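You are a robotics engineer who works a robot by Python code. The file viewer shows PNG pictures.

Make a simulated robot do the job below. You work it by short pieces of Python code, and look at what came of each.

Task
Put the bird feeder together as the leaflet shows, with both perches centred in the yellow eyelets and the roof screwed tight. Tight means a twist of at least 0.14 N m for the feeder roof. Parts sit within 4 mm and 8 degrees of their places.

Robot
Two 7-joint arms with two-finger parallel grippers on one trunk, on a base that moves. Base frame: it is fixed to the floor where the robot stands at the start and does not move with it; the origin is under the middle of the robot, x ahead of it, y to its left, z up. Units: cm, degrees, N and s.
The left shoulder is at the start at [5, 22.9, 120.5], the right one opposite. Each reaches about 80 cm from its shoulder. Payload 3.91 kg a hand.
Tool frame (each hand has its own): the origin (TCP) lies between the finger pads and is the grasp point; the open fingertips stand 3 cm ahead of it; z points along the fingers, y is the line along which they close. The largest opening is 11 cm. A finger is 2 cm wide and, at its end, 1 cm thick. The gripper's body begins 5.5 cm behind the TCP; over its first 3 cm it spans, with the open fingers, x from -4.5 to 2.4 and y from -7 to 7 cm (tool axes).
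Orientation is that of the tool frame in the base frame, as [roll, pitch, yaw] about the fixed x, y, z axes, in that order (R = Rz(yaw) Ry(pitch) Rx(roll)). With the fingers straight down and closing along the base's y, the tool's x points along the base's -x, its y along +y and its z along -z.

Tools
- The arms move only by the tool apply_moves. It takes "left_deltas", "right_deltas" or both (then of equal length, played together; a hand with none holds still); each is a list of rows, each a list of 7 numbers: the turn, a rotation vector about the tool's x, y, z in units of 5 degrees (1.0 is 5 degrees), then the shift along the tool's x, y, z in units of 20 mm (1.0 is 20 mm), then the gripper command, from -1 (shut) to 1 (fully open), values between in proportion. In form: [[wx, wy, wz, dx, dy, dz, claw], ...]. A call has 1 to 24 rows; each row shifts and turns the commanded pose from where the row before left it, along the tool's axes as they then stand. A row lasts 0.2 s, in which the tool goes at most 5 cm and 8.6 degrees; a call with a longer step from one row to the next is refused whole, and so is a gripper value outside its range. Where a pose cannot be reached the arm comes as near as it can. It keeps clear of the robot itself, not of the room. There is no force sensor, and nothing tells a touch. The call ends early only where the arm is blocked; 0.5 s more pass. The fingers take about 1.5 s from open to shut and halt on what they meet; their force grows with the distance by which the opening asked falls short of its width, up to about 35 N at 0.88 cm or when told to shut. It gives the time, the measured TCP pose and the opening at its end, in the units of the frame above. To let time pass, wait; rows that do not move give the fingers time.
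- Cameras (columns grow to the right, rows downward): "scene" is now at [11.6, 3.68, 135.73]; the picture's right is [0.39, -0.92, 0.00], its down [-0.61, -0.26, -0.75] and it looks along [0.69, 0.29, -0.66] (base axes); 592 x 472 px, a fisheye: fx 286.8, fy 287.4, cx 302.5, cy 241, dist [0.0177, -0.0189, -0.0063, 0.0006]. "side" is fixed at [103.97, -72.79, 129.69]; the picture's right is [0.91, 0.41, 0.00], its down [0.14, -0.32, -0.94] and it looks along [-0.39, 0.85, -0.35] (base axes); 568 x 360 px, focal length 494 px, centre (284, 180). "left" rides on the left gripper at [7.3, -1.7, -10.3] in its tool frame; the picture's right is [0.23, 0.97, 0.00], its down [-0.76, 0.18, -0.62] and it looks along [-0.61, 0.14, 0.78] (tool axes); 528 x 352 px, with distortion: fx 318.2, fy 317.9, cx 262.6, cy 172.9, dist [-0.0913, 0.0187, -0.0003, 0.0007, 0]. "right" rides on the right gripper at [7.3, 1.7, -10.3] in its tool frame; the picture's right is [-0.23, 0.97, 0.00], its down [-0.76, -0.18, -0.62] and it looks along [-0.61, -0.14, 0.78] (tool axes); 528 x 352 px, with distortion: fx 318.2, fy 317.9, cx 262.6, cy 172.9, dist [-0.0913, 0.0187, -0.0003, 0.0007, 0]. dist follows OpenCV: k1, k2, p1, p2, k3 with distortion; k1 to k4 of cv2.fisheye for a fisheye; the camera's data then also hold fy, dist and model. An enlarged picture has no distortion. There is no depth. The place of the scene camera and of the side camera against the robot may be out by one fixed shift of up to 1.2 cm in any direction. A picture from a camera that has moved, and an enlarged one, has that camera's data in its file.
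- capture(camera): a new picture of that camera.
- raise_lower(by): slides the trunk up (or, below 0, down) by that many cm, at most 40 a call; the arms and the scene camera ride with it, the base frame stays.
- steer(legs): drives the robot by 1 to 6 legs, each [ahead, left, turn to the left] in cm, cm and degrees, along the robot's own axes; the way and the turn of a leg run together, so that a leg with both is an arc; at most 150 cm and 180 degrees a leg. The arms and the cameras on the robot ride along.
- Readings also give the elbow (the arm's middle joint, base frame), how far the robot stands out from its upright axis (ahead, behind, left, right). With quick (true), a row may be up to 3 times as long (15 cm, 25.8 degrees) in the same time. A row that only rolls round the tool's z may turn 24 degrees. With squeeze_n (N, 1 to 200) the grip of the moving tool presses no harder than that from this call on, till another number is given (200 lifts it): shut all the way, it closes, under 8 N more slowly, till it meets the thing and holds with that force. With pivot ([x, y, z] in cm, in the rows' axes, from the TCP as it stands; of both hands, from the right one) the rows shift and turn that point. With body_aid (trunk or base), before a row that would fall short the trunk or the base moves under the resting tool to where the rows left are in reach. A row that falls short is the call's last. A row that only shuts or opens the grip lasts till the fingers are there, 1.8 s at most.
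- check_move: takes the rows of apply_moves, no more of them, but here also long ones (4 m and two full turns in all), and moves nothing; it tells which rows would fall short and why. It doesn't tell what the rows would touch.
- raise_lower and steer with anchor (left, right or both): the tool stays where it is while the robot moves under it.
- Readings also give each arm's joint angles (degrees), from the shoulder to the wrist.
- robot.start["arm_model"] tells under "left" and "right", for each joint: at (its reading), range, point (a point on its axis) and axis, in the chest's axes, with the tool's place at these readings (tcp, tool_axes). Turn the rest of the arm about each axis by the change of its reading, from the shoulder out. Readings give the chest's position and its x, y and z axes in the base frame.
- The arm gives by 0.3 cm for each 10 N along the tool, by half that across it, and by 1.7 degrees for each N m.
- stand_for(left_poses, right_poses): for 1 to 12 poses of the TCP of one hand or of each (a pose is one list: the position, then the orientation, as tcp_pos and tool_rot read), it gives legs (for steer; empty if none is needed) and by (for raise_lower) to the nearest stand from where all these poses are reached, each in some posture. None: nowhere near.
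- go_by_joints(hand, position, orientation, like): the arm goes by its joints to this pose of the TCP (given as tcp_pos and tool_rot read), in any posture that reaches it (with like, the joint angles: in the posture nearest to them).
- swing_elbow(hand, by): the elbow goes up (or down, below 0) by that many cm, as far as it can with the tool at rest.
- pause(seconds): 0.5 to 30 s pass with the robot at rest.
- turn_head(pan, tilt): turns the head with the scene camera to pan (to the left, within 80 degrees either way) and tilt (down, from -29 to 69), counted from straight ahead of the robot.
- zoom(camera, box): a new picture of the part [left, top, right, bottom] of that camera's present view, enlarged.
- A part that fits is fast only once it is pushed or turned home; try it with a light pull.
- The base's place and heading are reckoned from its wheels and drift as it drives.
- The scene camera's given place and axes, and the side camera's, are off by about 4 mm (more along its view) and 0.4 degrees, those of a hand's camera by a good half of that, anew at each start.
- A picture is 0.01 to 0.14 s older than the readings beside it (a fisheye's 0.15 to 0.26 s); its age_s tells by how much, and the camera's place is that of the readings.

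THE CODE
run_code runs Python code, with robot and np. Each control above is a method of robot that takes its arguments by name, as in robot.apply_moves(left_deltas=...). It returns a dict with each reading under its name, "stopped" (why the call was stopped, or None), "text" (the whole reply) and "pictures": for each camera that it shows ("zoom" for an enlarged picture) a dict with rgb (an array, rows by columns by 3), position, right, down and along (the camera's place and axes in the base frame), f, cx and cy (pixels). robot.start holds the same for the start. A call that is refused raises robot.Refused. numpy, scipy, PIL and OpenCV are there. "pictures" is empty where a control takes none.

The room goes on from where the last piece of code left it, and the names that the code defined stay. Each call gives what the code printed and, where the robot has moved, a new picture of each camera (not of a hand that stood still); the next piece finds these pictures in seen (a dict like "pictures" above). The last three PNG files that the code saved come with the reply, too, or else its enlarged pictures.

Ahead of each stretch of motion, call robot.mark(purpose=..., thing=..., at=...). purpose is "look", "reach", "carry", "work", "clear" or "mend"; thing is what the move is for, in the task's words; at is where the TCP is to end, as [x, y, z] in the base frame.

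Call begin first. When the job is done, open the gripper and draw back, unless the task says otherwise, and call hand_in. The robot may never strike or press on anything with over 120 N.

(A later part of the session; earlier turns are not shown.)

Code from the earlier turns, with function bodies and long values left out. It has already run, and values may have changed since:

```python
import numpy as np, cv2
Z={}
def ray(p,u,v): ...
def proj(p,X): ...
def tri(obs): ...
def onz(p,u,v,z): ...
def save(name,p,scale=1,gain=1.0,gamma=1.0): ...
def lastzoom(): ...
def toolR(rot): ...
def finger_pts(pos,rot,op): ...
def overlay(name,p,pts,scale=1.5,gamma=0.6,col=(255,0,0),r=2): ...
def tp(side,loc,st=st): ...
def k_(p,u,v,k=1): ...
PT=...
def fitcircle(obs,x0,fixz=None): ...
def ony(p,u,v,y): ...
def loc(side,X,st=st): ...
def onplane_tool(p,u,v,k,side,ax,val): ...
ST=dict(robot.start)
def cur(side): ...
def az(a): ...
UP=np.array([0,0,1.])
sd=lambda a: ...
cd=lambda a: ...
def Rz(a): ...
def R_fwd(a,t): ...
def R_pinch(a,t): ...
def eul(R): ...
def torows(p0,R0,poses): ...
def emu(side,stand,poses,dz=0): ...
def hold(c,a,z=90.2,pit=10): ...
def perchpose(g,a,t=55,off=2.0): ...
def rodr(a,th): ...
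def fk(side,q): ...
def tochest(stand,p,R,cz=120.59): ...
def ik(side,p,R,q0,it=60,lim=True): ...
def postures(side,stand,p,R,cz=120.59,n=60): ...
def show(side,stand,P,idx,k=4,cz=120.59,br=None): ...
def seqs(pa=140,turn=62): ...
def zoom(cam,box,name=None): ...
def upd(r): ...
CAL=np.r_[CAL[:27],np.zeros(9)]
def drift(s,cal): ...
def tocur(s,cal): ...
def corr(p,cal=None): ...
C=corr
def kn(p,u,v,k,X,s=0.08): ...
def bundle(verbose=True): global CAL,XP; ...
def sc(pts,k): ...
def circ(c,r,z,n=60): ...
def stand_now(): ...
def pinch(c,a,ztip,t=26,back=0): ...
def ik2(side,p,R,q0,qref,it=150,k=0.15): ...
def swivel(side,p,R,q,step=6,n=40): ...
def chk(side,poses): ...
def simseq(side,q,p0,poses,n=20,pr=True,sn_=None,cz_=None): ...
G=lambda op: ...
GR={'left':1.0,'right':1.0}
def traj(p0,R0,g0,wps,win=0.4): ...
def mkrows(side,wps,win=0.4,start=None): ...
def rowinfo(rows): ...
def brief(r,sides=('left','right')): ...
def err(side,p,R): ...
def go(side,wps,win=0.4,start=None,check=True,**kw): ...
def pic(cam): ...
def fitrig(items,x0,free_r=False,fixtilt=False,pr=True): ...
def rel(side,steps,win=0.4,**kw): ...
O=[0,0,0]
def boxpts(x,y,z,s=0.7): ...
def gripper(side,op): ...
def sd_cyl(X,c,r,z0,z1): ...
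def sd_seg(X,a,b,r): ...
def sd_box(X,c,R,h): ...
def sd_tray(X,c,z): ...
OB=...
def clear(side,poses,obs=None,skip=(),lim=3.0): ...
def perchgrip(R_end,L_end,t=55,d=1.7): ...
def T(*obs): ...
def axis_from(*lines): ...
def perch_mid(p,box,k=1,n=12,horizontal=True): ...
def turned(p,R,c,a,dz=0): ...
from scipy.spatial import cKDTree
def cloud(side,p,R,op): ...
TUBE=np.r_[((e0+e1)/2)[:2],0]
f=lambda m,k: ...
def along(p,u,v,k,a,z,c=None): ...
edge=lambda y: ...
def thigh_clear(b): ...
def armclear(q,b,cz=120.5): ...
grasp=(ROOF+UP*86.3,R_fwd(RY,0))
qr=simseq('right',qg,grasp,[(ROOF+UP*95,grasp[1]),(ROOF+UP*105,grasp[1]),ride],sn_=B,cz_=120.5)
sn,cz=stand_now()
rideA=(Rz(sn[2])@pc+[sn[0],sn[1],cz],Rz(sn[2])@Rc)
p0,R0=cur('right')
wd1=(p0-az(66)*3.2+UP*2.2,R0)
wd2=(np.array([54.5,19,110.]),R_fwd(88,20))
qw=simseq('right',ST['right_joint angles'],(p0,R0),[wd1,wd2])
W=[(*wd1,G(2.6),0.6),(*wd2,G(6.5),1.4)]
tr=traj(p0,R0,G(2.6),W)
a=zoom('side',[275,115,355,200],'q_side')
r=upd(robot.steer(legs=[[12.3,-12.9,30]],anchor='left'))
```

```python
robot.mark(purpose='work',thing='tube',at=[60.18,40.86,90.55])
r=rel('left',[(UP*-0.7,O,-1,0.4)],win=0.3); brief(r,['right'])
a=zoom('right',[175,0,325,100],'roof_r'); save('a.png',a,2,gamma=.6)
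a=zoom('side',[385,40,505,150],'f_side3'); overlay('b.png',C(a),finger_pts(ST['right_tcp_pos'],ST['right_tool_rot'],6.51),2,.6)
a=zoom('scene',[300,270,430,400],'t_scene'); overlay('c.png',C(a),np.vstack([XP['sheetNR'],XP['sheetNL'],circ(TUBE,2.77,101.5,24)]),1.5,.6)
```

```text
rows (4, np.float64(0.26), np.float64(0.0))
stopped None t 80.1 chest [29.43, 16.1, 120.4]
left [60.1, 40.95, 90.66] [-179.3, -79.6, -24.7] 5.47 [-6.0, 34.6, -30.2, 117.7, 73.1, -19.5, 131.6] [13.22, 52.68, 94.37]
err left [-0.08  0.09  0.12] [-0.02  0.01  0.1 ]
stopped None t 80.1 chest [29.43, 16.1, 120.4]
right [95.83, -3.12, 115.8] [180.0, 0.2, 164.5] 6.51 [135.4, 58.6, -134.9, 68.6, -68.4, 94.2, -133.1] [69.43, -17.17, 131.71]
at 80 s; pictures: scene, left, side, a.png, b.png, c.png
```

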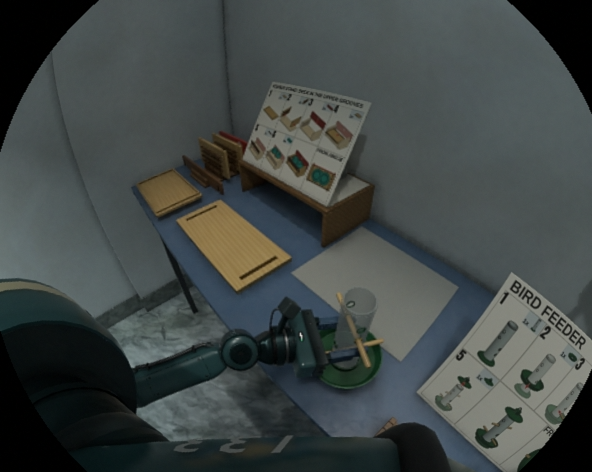

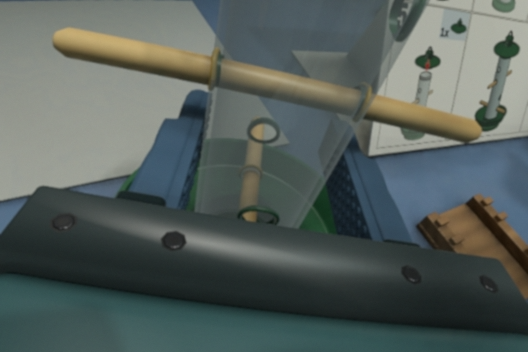

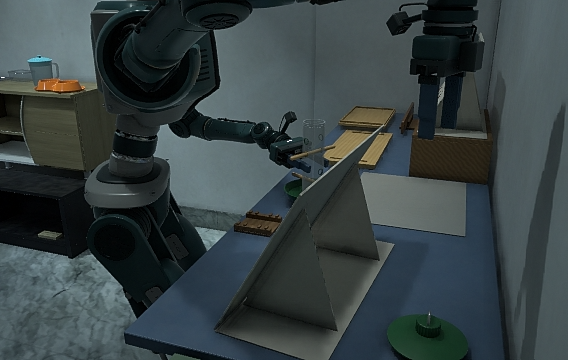

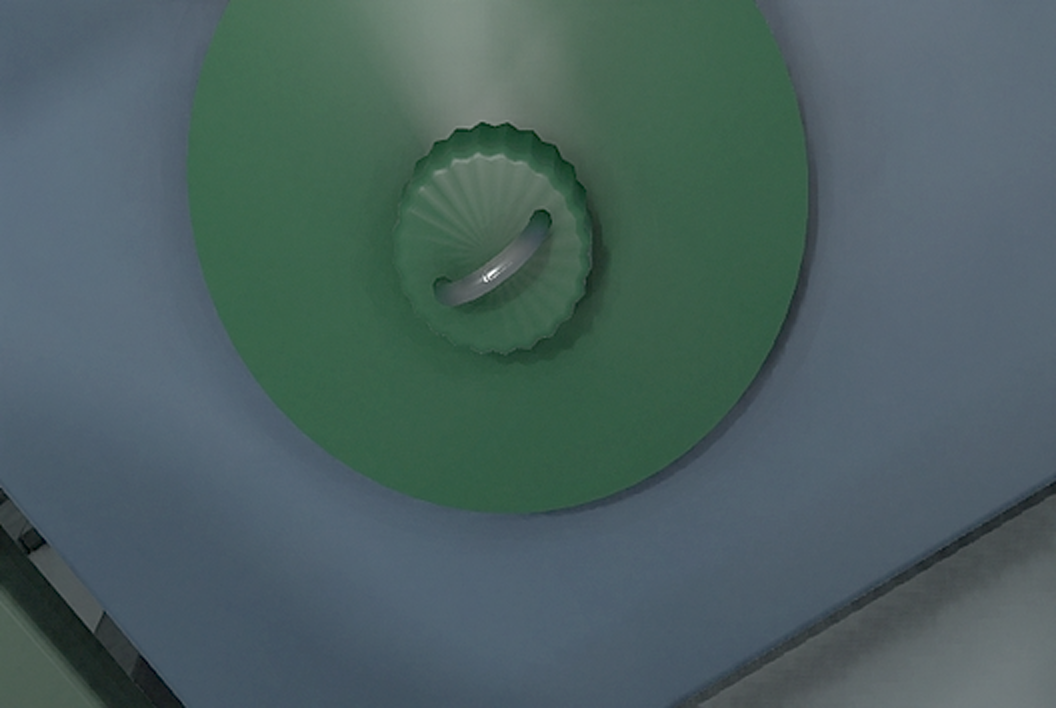

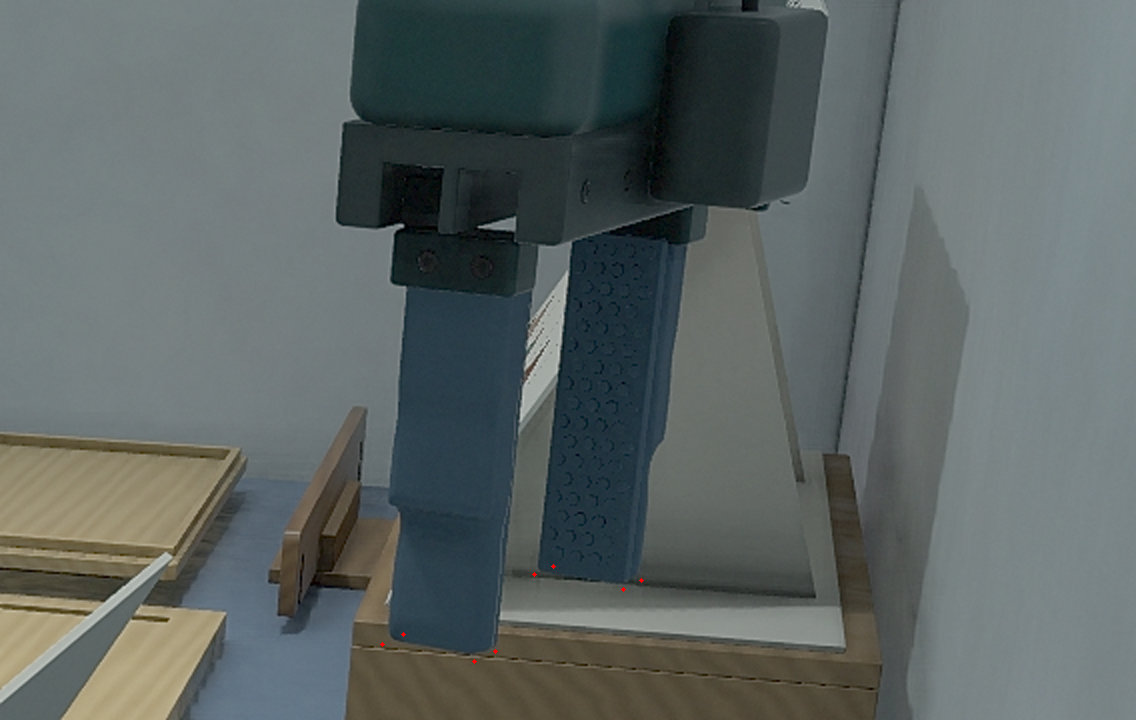

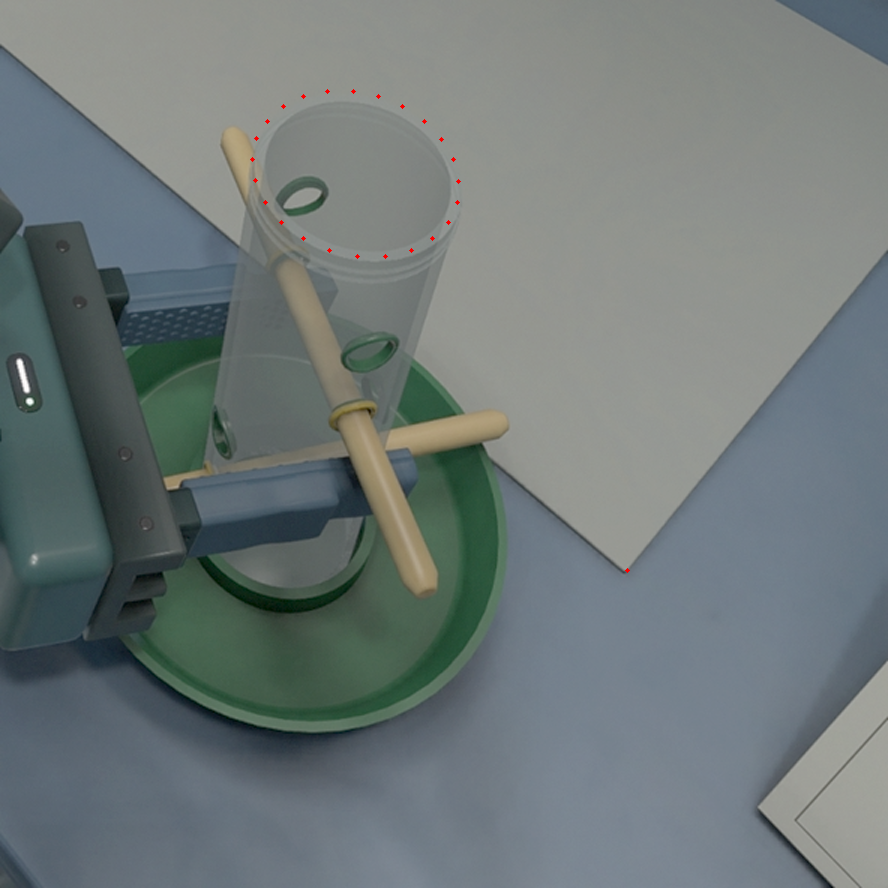

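```python
CAL[30:33]=CAL[27:30]
RR2,RD2,F3,TS3=Z['roof_r'],Z['roof_side2'],Z['f_side3'],Z['t_scene']
PT['sheetNR']+=[k_(TS3,625,573,1.5)]
PT['foot1']=[k_(RR2,442,287,2),k_(RD2,577,342,2)]
PT['foot2']=[k_(RR2,541,218,2),k_(RD2,600,260,2)]
kn(F3,539,573,2,tp('right',[.95,3.255,3.0],ST)); kn(F3,624,583,2,tp('right',[-.95,3.255,3.0],ST))
ps=pic('scene'); pl=pic('left')
PT['leafTL']+=[k_(ps,512,272)]
a=zoom('scene',[270,205,480,330],'sheet3'); save('a.png',a,1.5,gamma=.6)
bundle(False)
for n in('foot1','foot2','sheetNR','leafTL'): print(n,tri([(C(p),u,v) for p,u,v in PT[n]]))
kt=[(RR2,sc([(397,250),(420,185),(490,154),(560,180),(591,250),(565,322),(500,355),(425,325)],2)),(RD2,sc([(447,290),(485,236),(550,224),(640,243),(717,327),(680,367),(600,372),(500,340)],2))]
print('knob top',fitcircle(kt,[98,-6,85,1.8]))
rm=[(RR2,sc([(226,2),(188,165),(230,340),(350,467),(510,513),(680,460),(780,330),(808,180),(758,2)],2)),(RD2,sc([(132,430),(170,325),(290,247),(430,226),(800,303),(940,420),(1006,570),(975,665),(300,660),(170,555)],2))]
print('rim',fitcircle(rm,[98,-6,82,6]))
kb=[(RR2,sc([(415,165),(455,131),(495,124),(540,138),(577,180)],2)),(RD2,sc([(438,385),(470,440),(530,472),(605,485),(670,472),(708,440)],2))]
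print('knob base',fitcircle(kb,[98,-6,83,1.8]))
```

```text
[[ 0.23 -0.04 -0.02  0.23  0.13 -0.04]
 [ 0.05 -0.09  0.17  0.14 -0.29  0.11]
 [ 0.   -0.22 -0.13 -0.29 -0.06  0.11]
 [ 0.27  0.23 -0.41 -0.07  0.16  0.84]] [ 0.29  0.    0.55 -0.01  0.19 -0.05  0.04  0.18  0.18  0.   -0.    0.  ] rms 0.94
foot1 (array([97.98, -7.96, 84.73]), [0.01, 0.01])
foot2 (array([97.9 , -5.79, 84.62]), [0.06, 0.06])
sheetNR (array([70.04, 32.05, 80.11]), [0.05, 0.03, 0.01, 0.03])
leafTL (array([ 81.93,  24.45, 106.42]), [0.08, 0.1, 0.13])
knob top (array([97.94, -6.88, 84.72,  1.75]), np.float64(0.057))
rim (array([97.88, -6.86, 81.68,  5.97]), np.float64(0.05))
knob base (array([97.92, -6.94, 83.01,  1.82]), np.float64(0.02))
at 80 s; pictures: a.png
```

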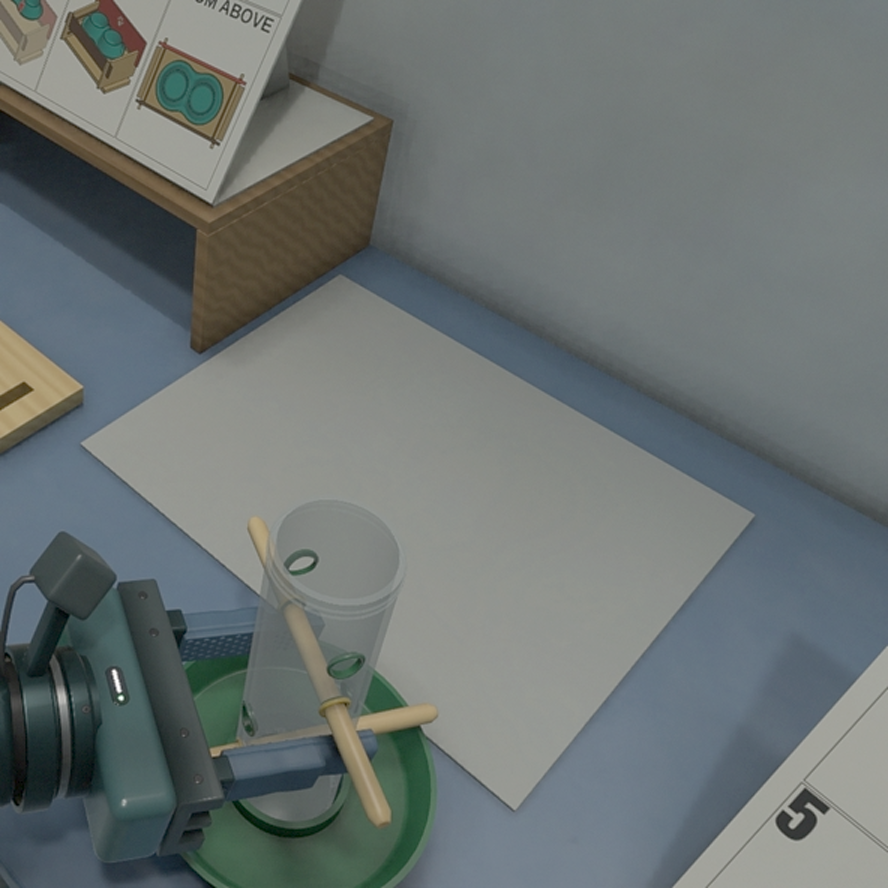

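```python
ROOF=np.array([97.92,-6.88,0]); RY=165
def stand_now(): 
    c=ST['chest position']; ax=ST['chest axes'][0]; return (c[0],c[1],float(np.degrees(np.arctan2(ax[1],ax[0])))),c[2]
sn,cz=stand_now(); print(sn,cz)
p0,R0=cur('right'); Rr=R_fwd(RY,0)
q=np.array(ST['right_joint angles']); x,R,P,A=fk('right',q); print('fk check',Rz(sn[2])@x+[sn[0],sn[1],cz],p0,Rz(sn[2])@P[3]+[sn[0],sn[1],cz])
pp=(p0,R0)
for z in(105,97,91,86.25):
    q=simseq('right',q,pp,[(ROOF+UP*z,Rr)],pr=False); pp=(ROOF+UP*z,Rr); print(z,q.round(0),armclear(q,sn,cz))
OB['support']=lambda X:sd_box(X,np.array([77,4,88]),np.eye(3),np.array([9,19,8.2]))
OB['wall']=lambda X:(108.7-0.087*(X[:,1]+2))-X[:,0]
W=[(ROOF+UP*104,Rr,G(6.5),1.0),(ROOF+UP*91,Rr,G(6.0),1.2)]
clear('right',traj(p0,R0,G(6.5),W+[(ROOF+UP*86.25,Rr,G(5.5),1)]),lim=8)
```

```text
(29.43, 16.1, 29.656758066838517) 120.4
fk check [ 95.77291758  -3.14226287 115.74405766] [ 95.83  -3.12 115.8 ] [ 69.30533974 -17.1446478  131.76393716]
105 [ 124.   63. -137.   66.  -70.   81. -139.] (np.float64(15.031727615176905), array([ 70.24815754, -18.01719412, 127.7657387 ]))
97 [ 114.   62. -138.   66.  -68.   71. -140.] (np.float64(9.913860795342902), array([ 71.28801509, -17.32385367, 125.25272873]))
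91 [ 104.   60. -138.   63.  -66.   63. -142.] (np.float64(6.14162210183417), array([ 72.37269892, -15.98424961, 122.97688769]))
86.25 [  95.   57. -136.   58.  -62.   57. -144.] (np.float64(3.235308260392202), array([ 73.24060833, -14.49267735, 120.64248429]))
{('finger', 'table'): (3.35, 17), ('body', 'wall'): (6.27, 6), ('wrist', 'wall'): (7.3, 6), ('cam', 'leaflet'): (6.0, 10), ('cam', 'support'): (1.87, 16)}
at 80 s; pictures: none, as the robot has not moved
```

```python
OB.pop('support')
robot.mark(purpose='reach',thing='roof',at=[97.92,-6.88,86.25])
r=go('right',W)
print(armclear(np.array(ST['right_joint angles']),*stand_now()))
a=zoom('right',[170,30,360,160],'roof_r'); overlay('a.png',C(a),np.vstack([circ(ROOF,1.78,84.7,24),circ(ROOF,5.97,81.68,48)]),2,.6)
a=zoom('side',[360,240,500,360],'roof_s'); overlay('b.png',C(a),np.vstack([circ(ROOF,1.78,84.7,24),finger_pts(ST['right_tcp_pos'],ST['right_tool_rot'],ST['right_opening'])]),2,.6)
```

```text
rows (13, np.float64(2.51), np.float64(0.11))
stopped None t 83.1 chest [29.51, 16.2, 120.7]
right [97.82, -6.75, 90.95] [179.8, -0.1, 164.9] 6.0 [95.0, 63.4, -121.5, 62.8, -74.5, 67.2, -139.6] [71.8, -17.1, 121.0]
err right [-0.1   0.13 -0.05] [ 0.22  0.04 -0.1 ]
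(np.float64(5.17490137416815), array([ 71.94007545, -17.00903186, 120.99426339]))
at 83 s; pictures: scene, right, side, a.png, b.png
```

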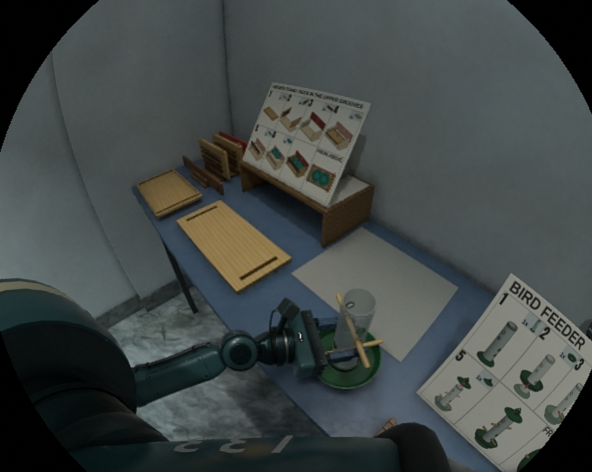

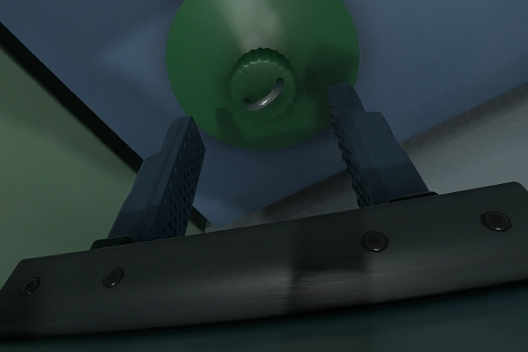

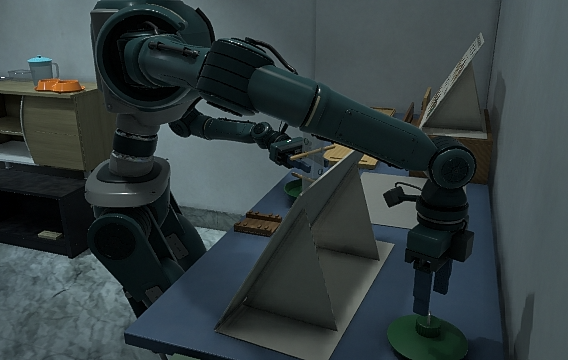

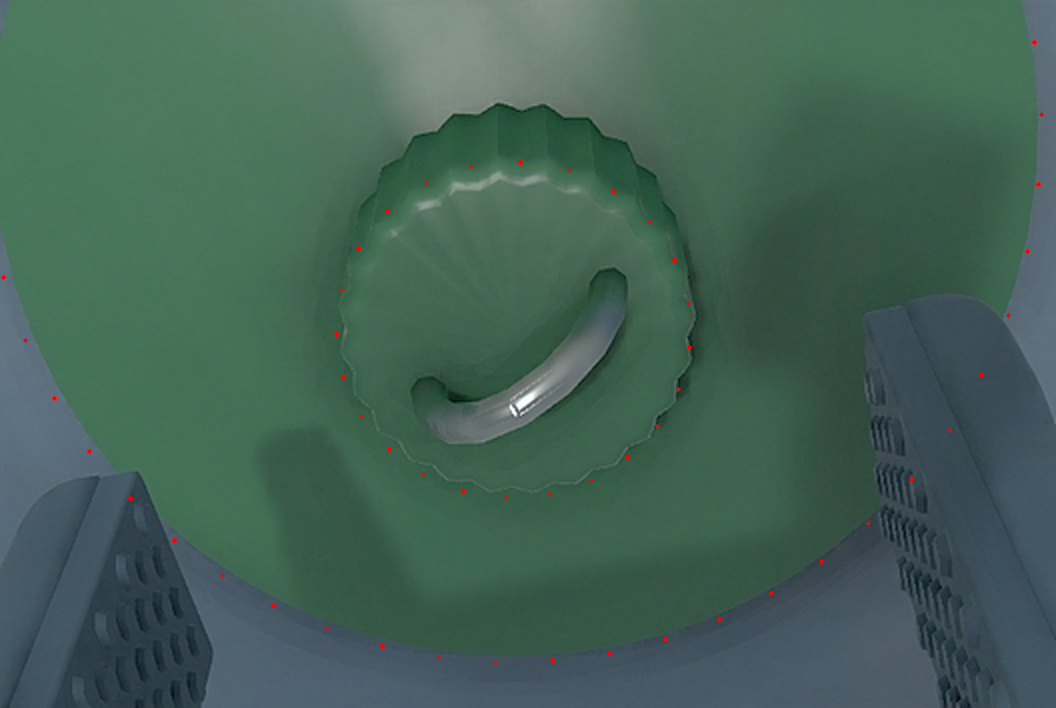

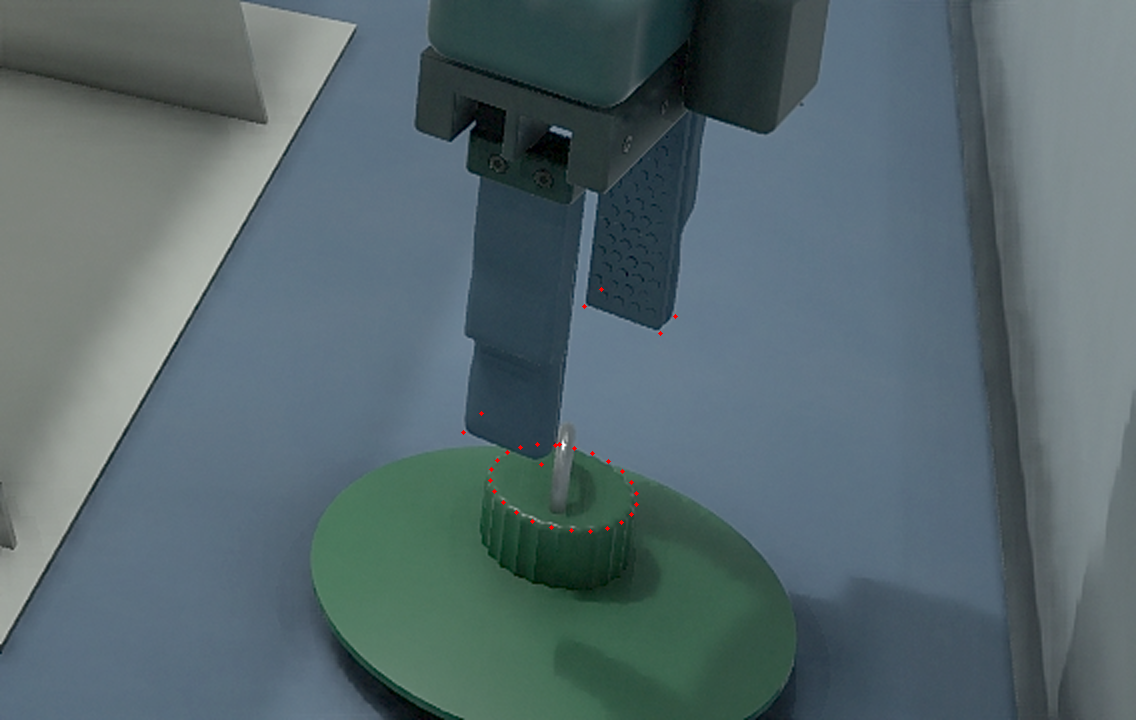

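```python
gp=(ROOF+np.array([0.02,0,86.25]),Rr)
r=go('right',[(*gp,G(5.2),1.0)])
print(armclear(np.array(ST['right_joint angles']),*stand_now()))
a=zoom('side',[360,260,500,360],'roof_s'); save('b.png',a,2,gamma=.6)
r=upd(robot.apply_moves(right_deltas=[[0,0,0,0,0,0,-1]],squeeze_n=20)); GR['right']=-1; brief(r,['right'])
a=zoom('right',[130,20,400,220],'roof_r'); save('a.png',a,2,gamma=.6)
```

```text
rows (7, np.float64(0.94), np.float64(0.05))
stopped None t 84.8 chest [29.51, 16.2, 120.7]
right [97.98, -6.93, 86.33] [-179.8, 0.2, 165.3] 5.19 [87.6, 60.4, -120.8, 58.1, -72.5, 61.8, -141.8] [72.5, -15.67, 118.77]
err right [ 0.04 -0.05  0.08] [-0.24 -0.14  0.3 ]
(np.float64(2.392641916616003), array([ 72.65766134, -15.62285785, 118.9654332 ]))
stopped None t 86.1 chest [29.5, 16.2, 120.7]
right [97.95, -6.98, 86.32] [-179.7, 0.2, 165.3] 3.44 [87.6, 60.5, -120.7, 58.2, -72.6, 61.8, -141.8] [72.5, -15.67, 118.77]
at 86 s; pictures: scene, right, side, b.png, a.png
```

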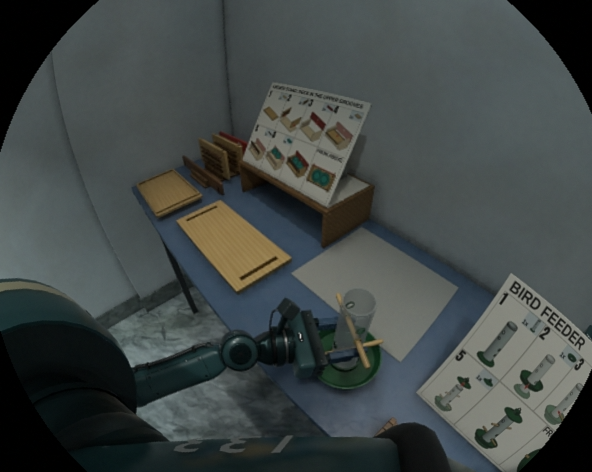

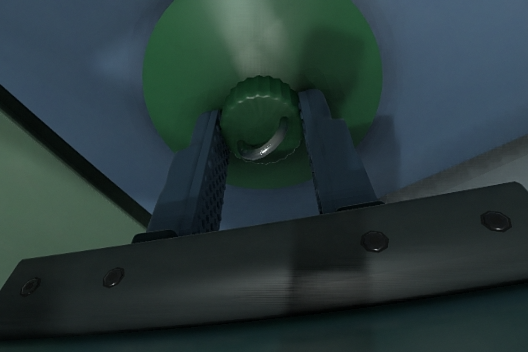

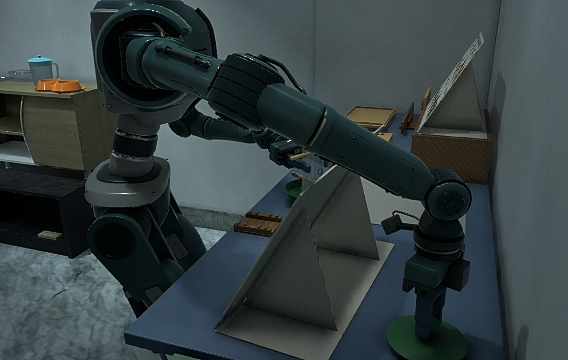

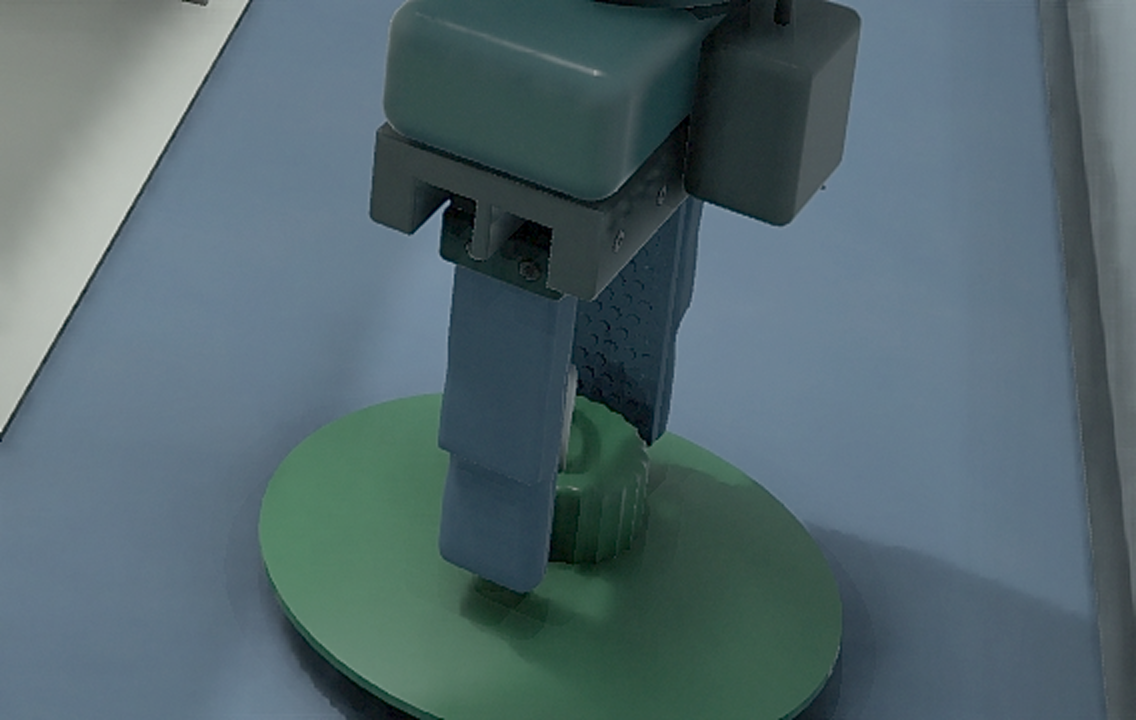

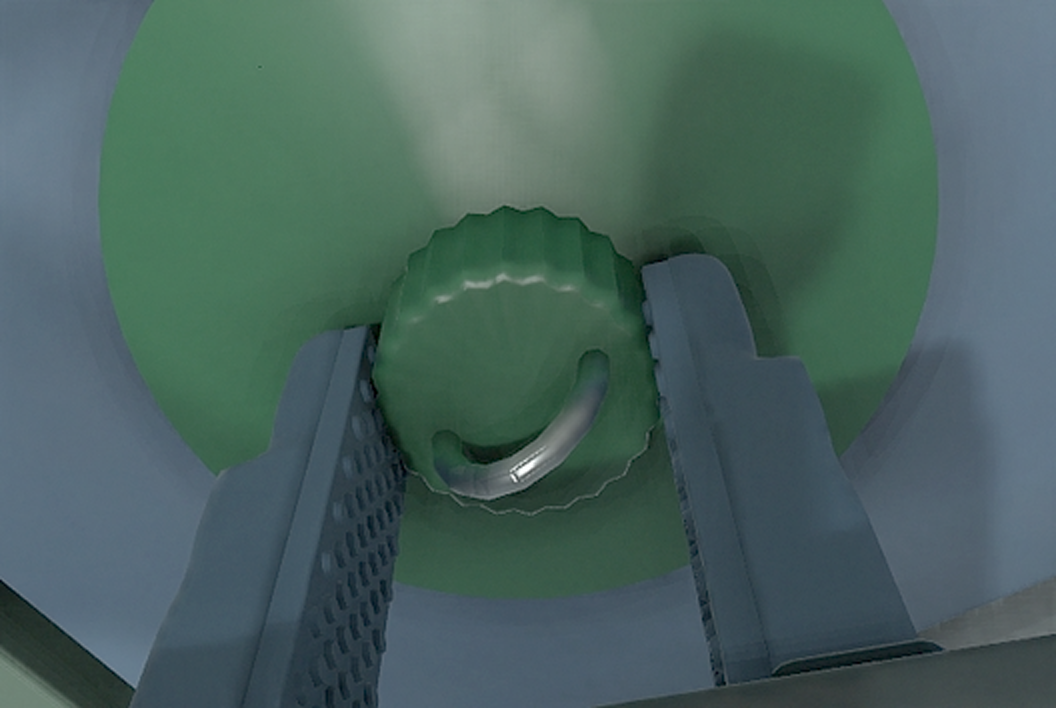

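```python
a=zoom('scene',[325,275,395,335],'top_scene'); save('a.png',a,1.5,gamma=.6)
pr_,Rr_=cur('right'); a0=165.3
TT=TUBE+np.array([-.1,-.05,0])
sn,cz=stand_now()
for yaw in(245,260):
    W=[(ROOF+UP*100,Rr,-1,1.0),(ROOF+np.array([-1.5,1,116]),R_fwd(RY+8,0),-1,1.0),(np.array([75,23,116.5]),R_fwd(RY+(yaw-RY)*.62,0),-1,1.6),(TT+UP*112.5,R_fwd(yaw-3,0),-1,1.2),(TT+UP*109.5,R_fwd(yaw,0),-1,.6)]
    q=simseq('right',ST['right_joint angles'],(pr_,Rr_),[w[:2] for w in W])
tr=traj(pr_,Rr_,-1,W); print(rowinfo(torows(pr_,Rr_,tr)))
kd=cKDTree(cloud('left',*cur('left'),5.47))
clear('right',tr,lim=7)
def roofpts(p): return np.vstack([circ(p,6,p[2]-4.6,24),circ(p,3.3,p[2]-6.5,16)])
print({k:round(min(OB[k](roofpts(p)).min() for p,R,g in tr),1) for k in('leaflet','left','tube','wall')})
print(chk('right',[w[:2] for w in W]))
```

```text
[ 107.   67. -119.   67.  -78.   80. -138.] 0.0 [ 71. -19. 124.]
    [ 124.   64. -114.   66.  -80.  102. -144.] 0.0 [ 70. -18. 128.]
    [ 123.   40. -105.  103.  -65.   92. -125.] 0.0 [ 73.  -7. 134.]
    [ 115.    5.  -99.   90.  -65.   84. -131.] 0.0 [ 70.  12. 134.]
    [ 112.    5. -101.   92.  -68.   81. -132.] 0.0 [ 71.  12. 132.]
    [ 107.   67. -119.   67.  -78.   80. -138.] 0.0 [ 71. -19. 124.]
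    [ 124.   64. -114.   66.  -80.  102. -144.] 0.0 [ 70. -18. 128.]
    [ 122.   41. -104.  103.  -65.   92. -134.] 0.0 [ 73.  -7. 134.]
    [ 114.    5.  -98.   90.  -66.   85. -145.] 0.0 [ 70.  12. 133.]
    [ 112.    5. -100.   92.  -69.   82. -147.] 0.0 [ 71.  12. 132.]
(29, np.float64(4.49), np.float64(6.36))
{('finger', 'table'): (4.13, 0), ('finger', 'tube'): (4.9, 28), ('finger', 'leaflet'): (6.44, 15), ('body', 'wall'): (6.26, 0), ('cam', 'leaflet'): (6.0, 4)}
{'leaflet': np.float64(3.0), 'left': np.float64(3.2), 'tube': np.float64(1.5), 'wall': np.float64(5.2)}
every row is in reach
at 86 s; pictures: scene, side, a.png
```

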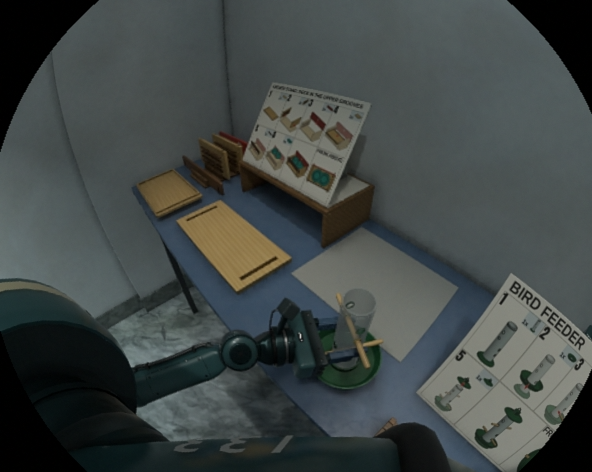

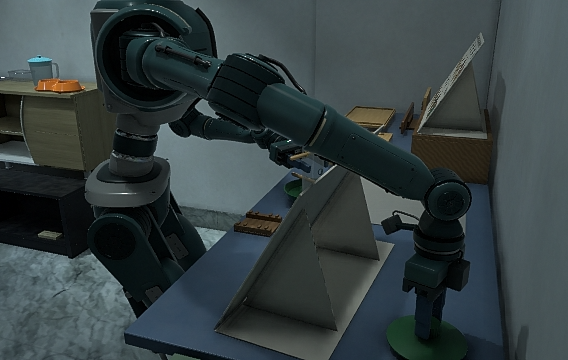

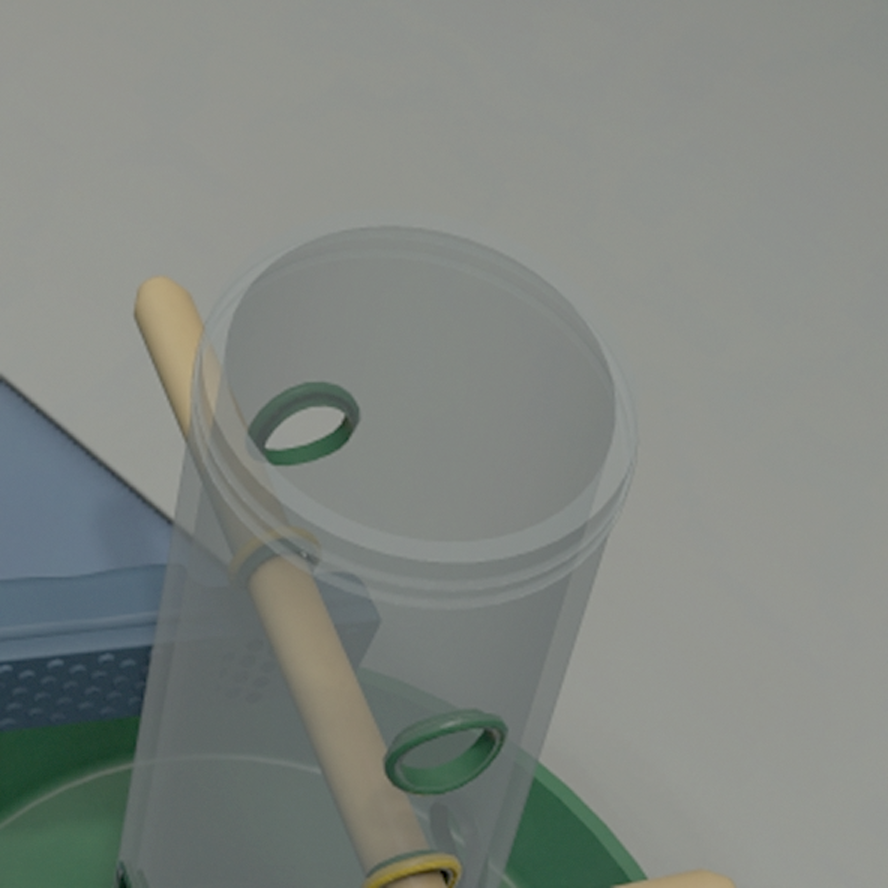

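```python
TOPS=Z['top_scene']
ti=sc([(225,355),(255,275),(320,236),(390,226),(480,244),(570,305),(616,405),(590,490),(520,535),(450,542),(340,512),(255,440)],1.5)
xx=fitcircle([(TOPS,ti)],[61,40.5,101.5,2.5],fixz=101.5); print(xx)
TT=np.r_[xx[0][:2],0]
yaw=266
robot.mark(purpose='carry',thing='roof',at=[float(TT[0]),float(TT[1]),107.5])
W=[(ROOF+UP*89,Rr,-1,0.45),(ROOF+np.array([-1.0,1,116.5]),R_fwd(RY+10,0),-1,1.5)]
r=go('right',W)
if r and r['stopped'] is None and r['right_opening']>3:
    a=zoom('side',[385,95,505,175],'under'); save('a.png',a,2,gamma=.55)
    W=[(np.array([75,23,117]),R_fwd(RY+(yaw-RY)*.64,0),-1,1.7),(TT+UP*113,R_fwd(yaw-3,0),-1,1.2),(TT+UP*109.5,R_fwd(yaw,0),-1,.7)]
    r=go('right',W)
    a=zoom('side',[270,80,360,140],'r_side'); save('b.png',a,2,gamma=.55)
    a=zoom('scene',[310,240,430,360],'r_scene'); save('c.png',a,1.5,gamma=.6)
```

```text
(array([ 60.93,  40.42, 101.5 ,   2.49]), np.float64(0.036))
rows (12, np.float64(3.6), np.float64(1.31))
stopped None t 89.0 chest [29.41, 16.31, 120.34]
right [96.96, -5.99, 116.49] [-180.0, -0.2, 174.9] 3.44 [122.5, 62.7, -112.0, 62.1, -80.4, 103.4, -147.5] [70.13, -17.76, 128.49]
err right [ 0.04 -0.11 -0.01] [ 0.02  0.2  -0.1 ]
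rows (20, np.float64(4.28), np.float64(6.44))
stopped None t 93.3 chest [29.4, 16.31, 120.37]
right [60.75, 40.35, 109.51] [-179.9, -0.1, -94.0] 3.44 [111.3, 5.6, -99.0, 92.1, -69.0, 83.1, -152.8] [70.92, 12.38, 131.49]
err right [-0.18 -0.07  0.01] [-0.11 -0.09  0.  ]
at 93 s; pictures: scene, right, side, a.png, b.png, c.png
```

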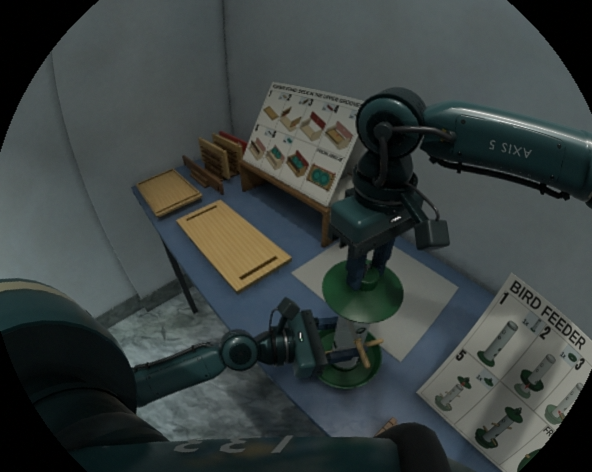

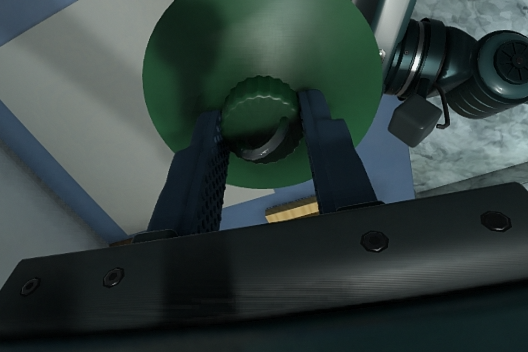

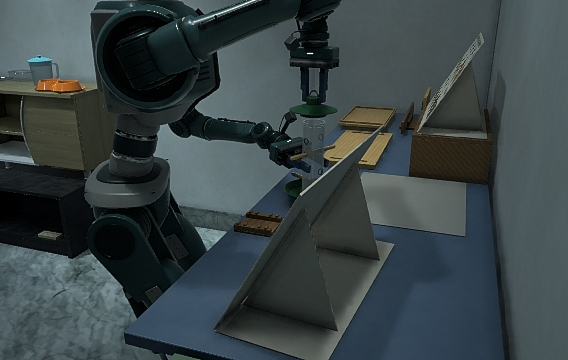

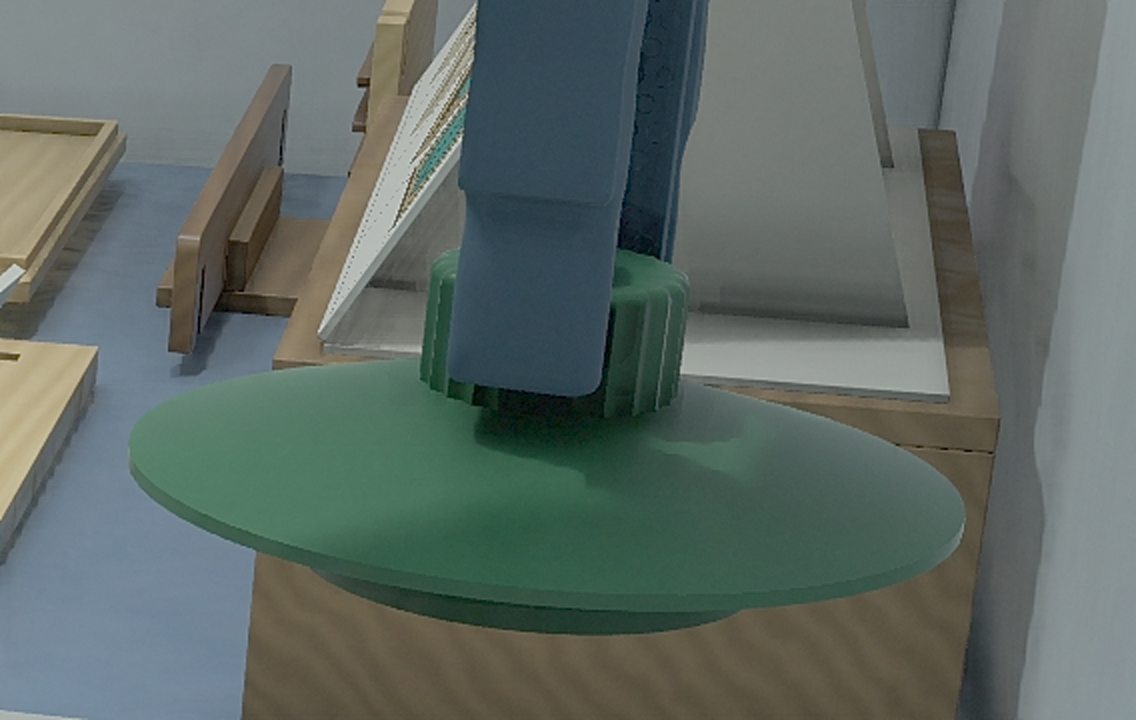

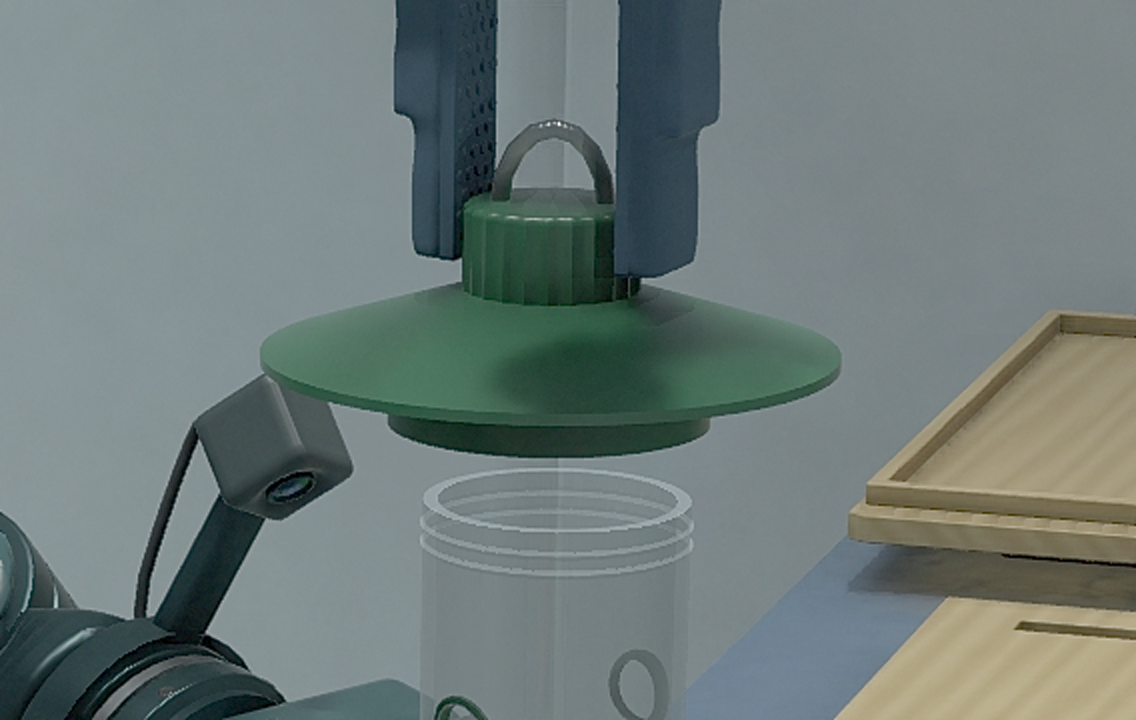

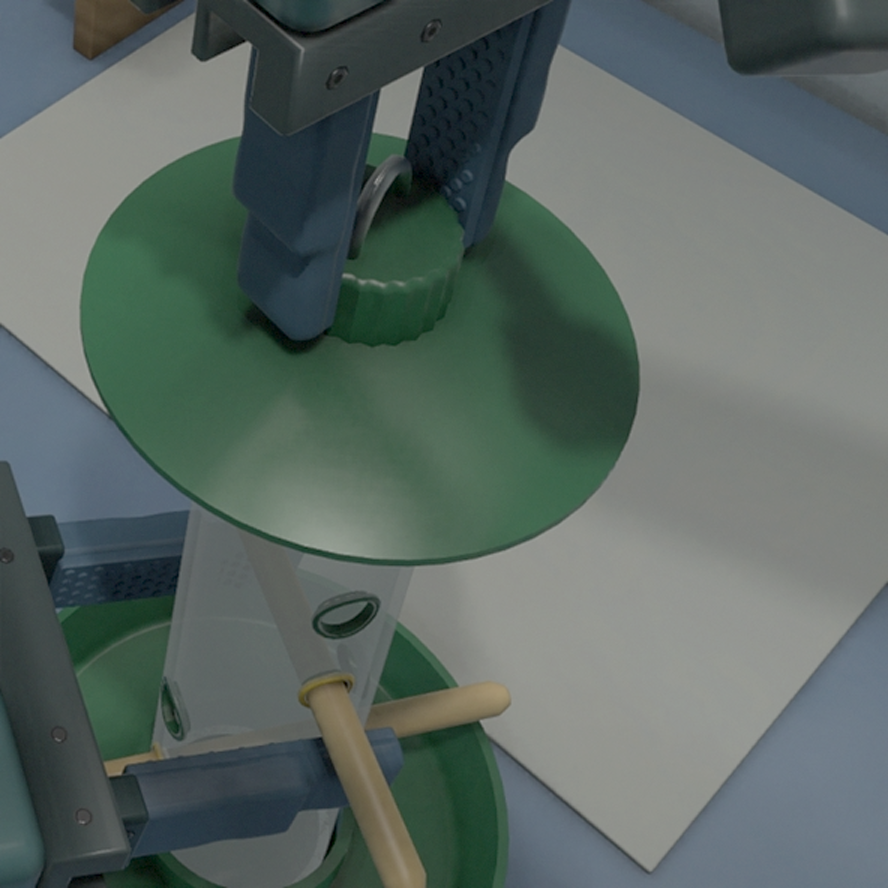

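```python
RSd,RSc=Z['r_side'],Z['r_scene']
RRt=zoom('right',[130,0,400,200],'r_right'); save('a.png',RRt,2,gamma=.6)
it=[(RSd,sc([(260,355),(300,384),(400,406),(550,417),(700,409),(800,387),(842,357),(275,337),(826,337)],2),5.97,1.9),
    (RSc,sc([(80,310),(110,220),(170,163),(230,137),(520,188),(600,270),(639,370),(610,470),(530,536),(420,558),(300,544),(190,492),(110,405)],1.5),5.97,1.9),
    (RSd,sc([(388,424),(430,445),(490,454),(550,457),(620,454),(680,443),(710,427)],2),3.33,0)]
xr=fitrig(it,[60.8,40.4,103],free_r=False)
it=[(RSd,sc([(423,499),(480,474),(557,467),(635,474),(692,501),(635,525),(557,531),(480,524)],2),2.77,0),
    (RSd,sc([(438,499),(490,477),(557,471),(625,478),(677,500),(625,521),(557,527),(490,521)],2),2.48,0),(TOPS,ti,2.48,0)]
xu=fitrig(it,[60.9,40.4,101.5],fixtilt=True)
print('roof-tube',(xr[:3]-xu[:3]).round(2),'roof in tool',loc('right',xr[:3],ST))
print('side lateral',(onz(C(RSd),*k_(RSd,549,425,2)[1:],xr[2])-onz(C(RSd),*k_(RSd,557.5,499.5,2)[1:],xu[2]))@az(21))
```

```text
c [ 60.8   40.26 103.02] tilt [1.13 0.3 ] d {(3.33, 0): [-0.01, 0.14], (5.97, 1.9): [-0.02, -0.15]} rms 0.128
c [ 60.9  40.4 101.5] tilt [ 0. -0.] d {(2.48, 0): [0.0, 0.0], (2.77, 0): [0.0, -0.0]} rms 0.032
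roof-tube [-0.1  -0.14  1.52] roof in tool [ 0.07 -0.05  6.49]
side lateral -0.19831152272244626
at 93 s; pictures: a.png
```

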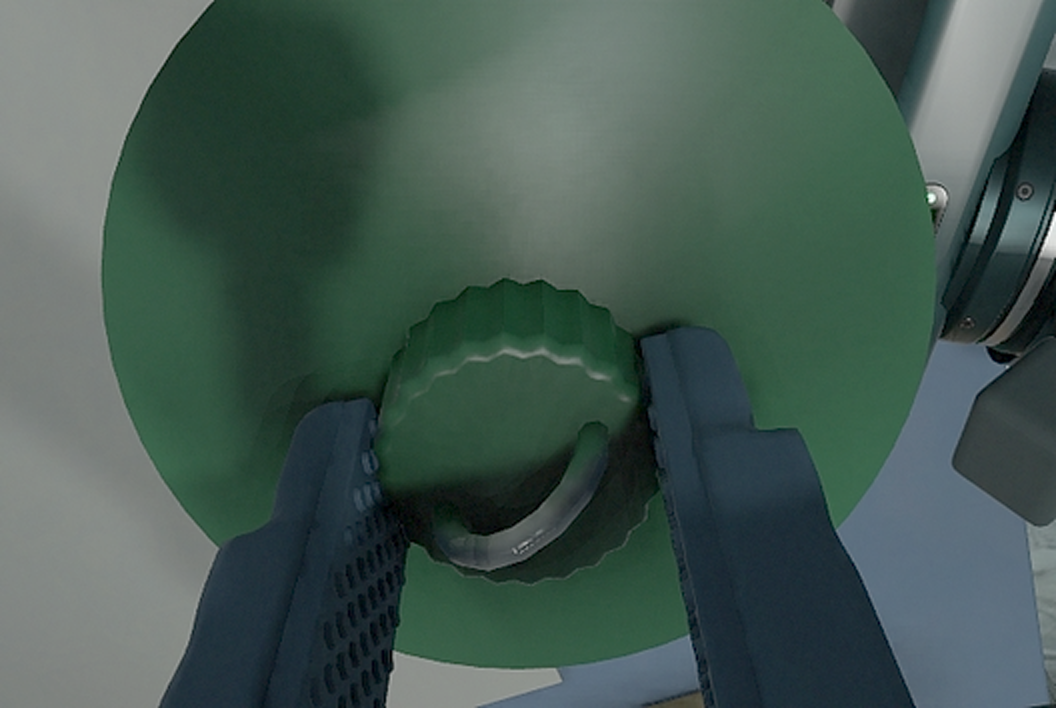

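```python
it=[(RSd,sc([(260,355),(300,384),(400,406),(550,417),(700,409),(800,387),(842,357),(275,337),(826,337)],2),5.97,1.6),
    (RSc,sc([(80,310),(110,220),(170,163),(230,137),(520,188),(600,270),(639,370),(610,470),(530,536),(420,558),(300,544),(190,492),(110,405)],1.5),5.97,1.6),
    (RSd,sc([(388,424),(430,445),(490,454),(550,457),(620,454),(680,443),(710,427)],2),3.33,0)]
xr=fitrig(it,[60.8,40.4,103]); print('roof-tube',(xr[:3]-xu[:3]).round(2),'roof in tool',loc('right',xr[:3],ST))
def look(tag=''):
    a=zoom('side',[270,85,360,145],'s'+tag); save('a.png',a,2,gamma=.55)
    return a
d=np.array([0.15,0.12,0])
r=rel('right',[(d+UP*-1.0,O,-1,0.6),(d+UP*-2.5,O,-1,1.2)]); brief(r,['left'])
look('0'); a=zoom('right',[130,0,400,200],'r_right0'); save('b.png',a,2,gamma=.6)
```

```text
c [ 60.82  40.27 103.16] tilt [1.13 0.11] d {(3.33, 0): [-0.0, 0.02], (5.97, 1.6): [-0.02, -0.02]} rms 0.073
roof-tube [-0.08 -0.13  1.66] roof in tool [ 0.06 -0.07  6.35]
rows (11, np.float64(0.34), np.float64(0.0))
stopped None t 95.8 chest [29.36, 16.29, 120.38]
right [61.0, 40.58, 107.54] [-180.0, -0.2, -94.0] 3.44 [109.1, 5.0, -100.4, 91.9, -71.0, 81.4, -152.7] [70.92, 12.67, 130.52]
err right [0.1  0.11 0.53] [-0.09  0.11 -0.  ]
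stopped None t 95.8 chest [29.36, 16.29, 120.38]
left [60.1, 40.97, 90.64] [179.8, -79.9, -23.5] 5.47 [-5.9, 34.8, -30.6, 117.4, 74.3, -18.8, 130.7] [13.11, 52.79, 94.16]
at 96 s; pictures: scene, right, side, a.png, b.png
```

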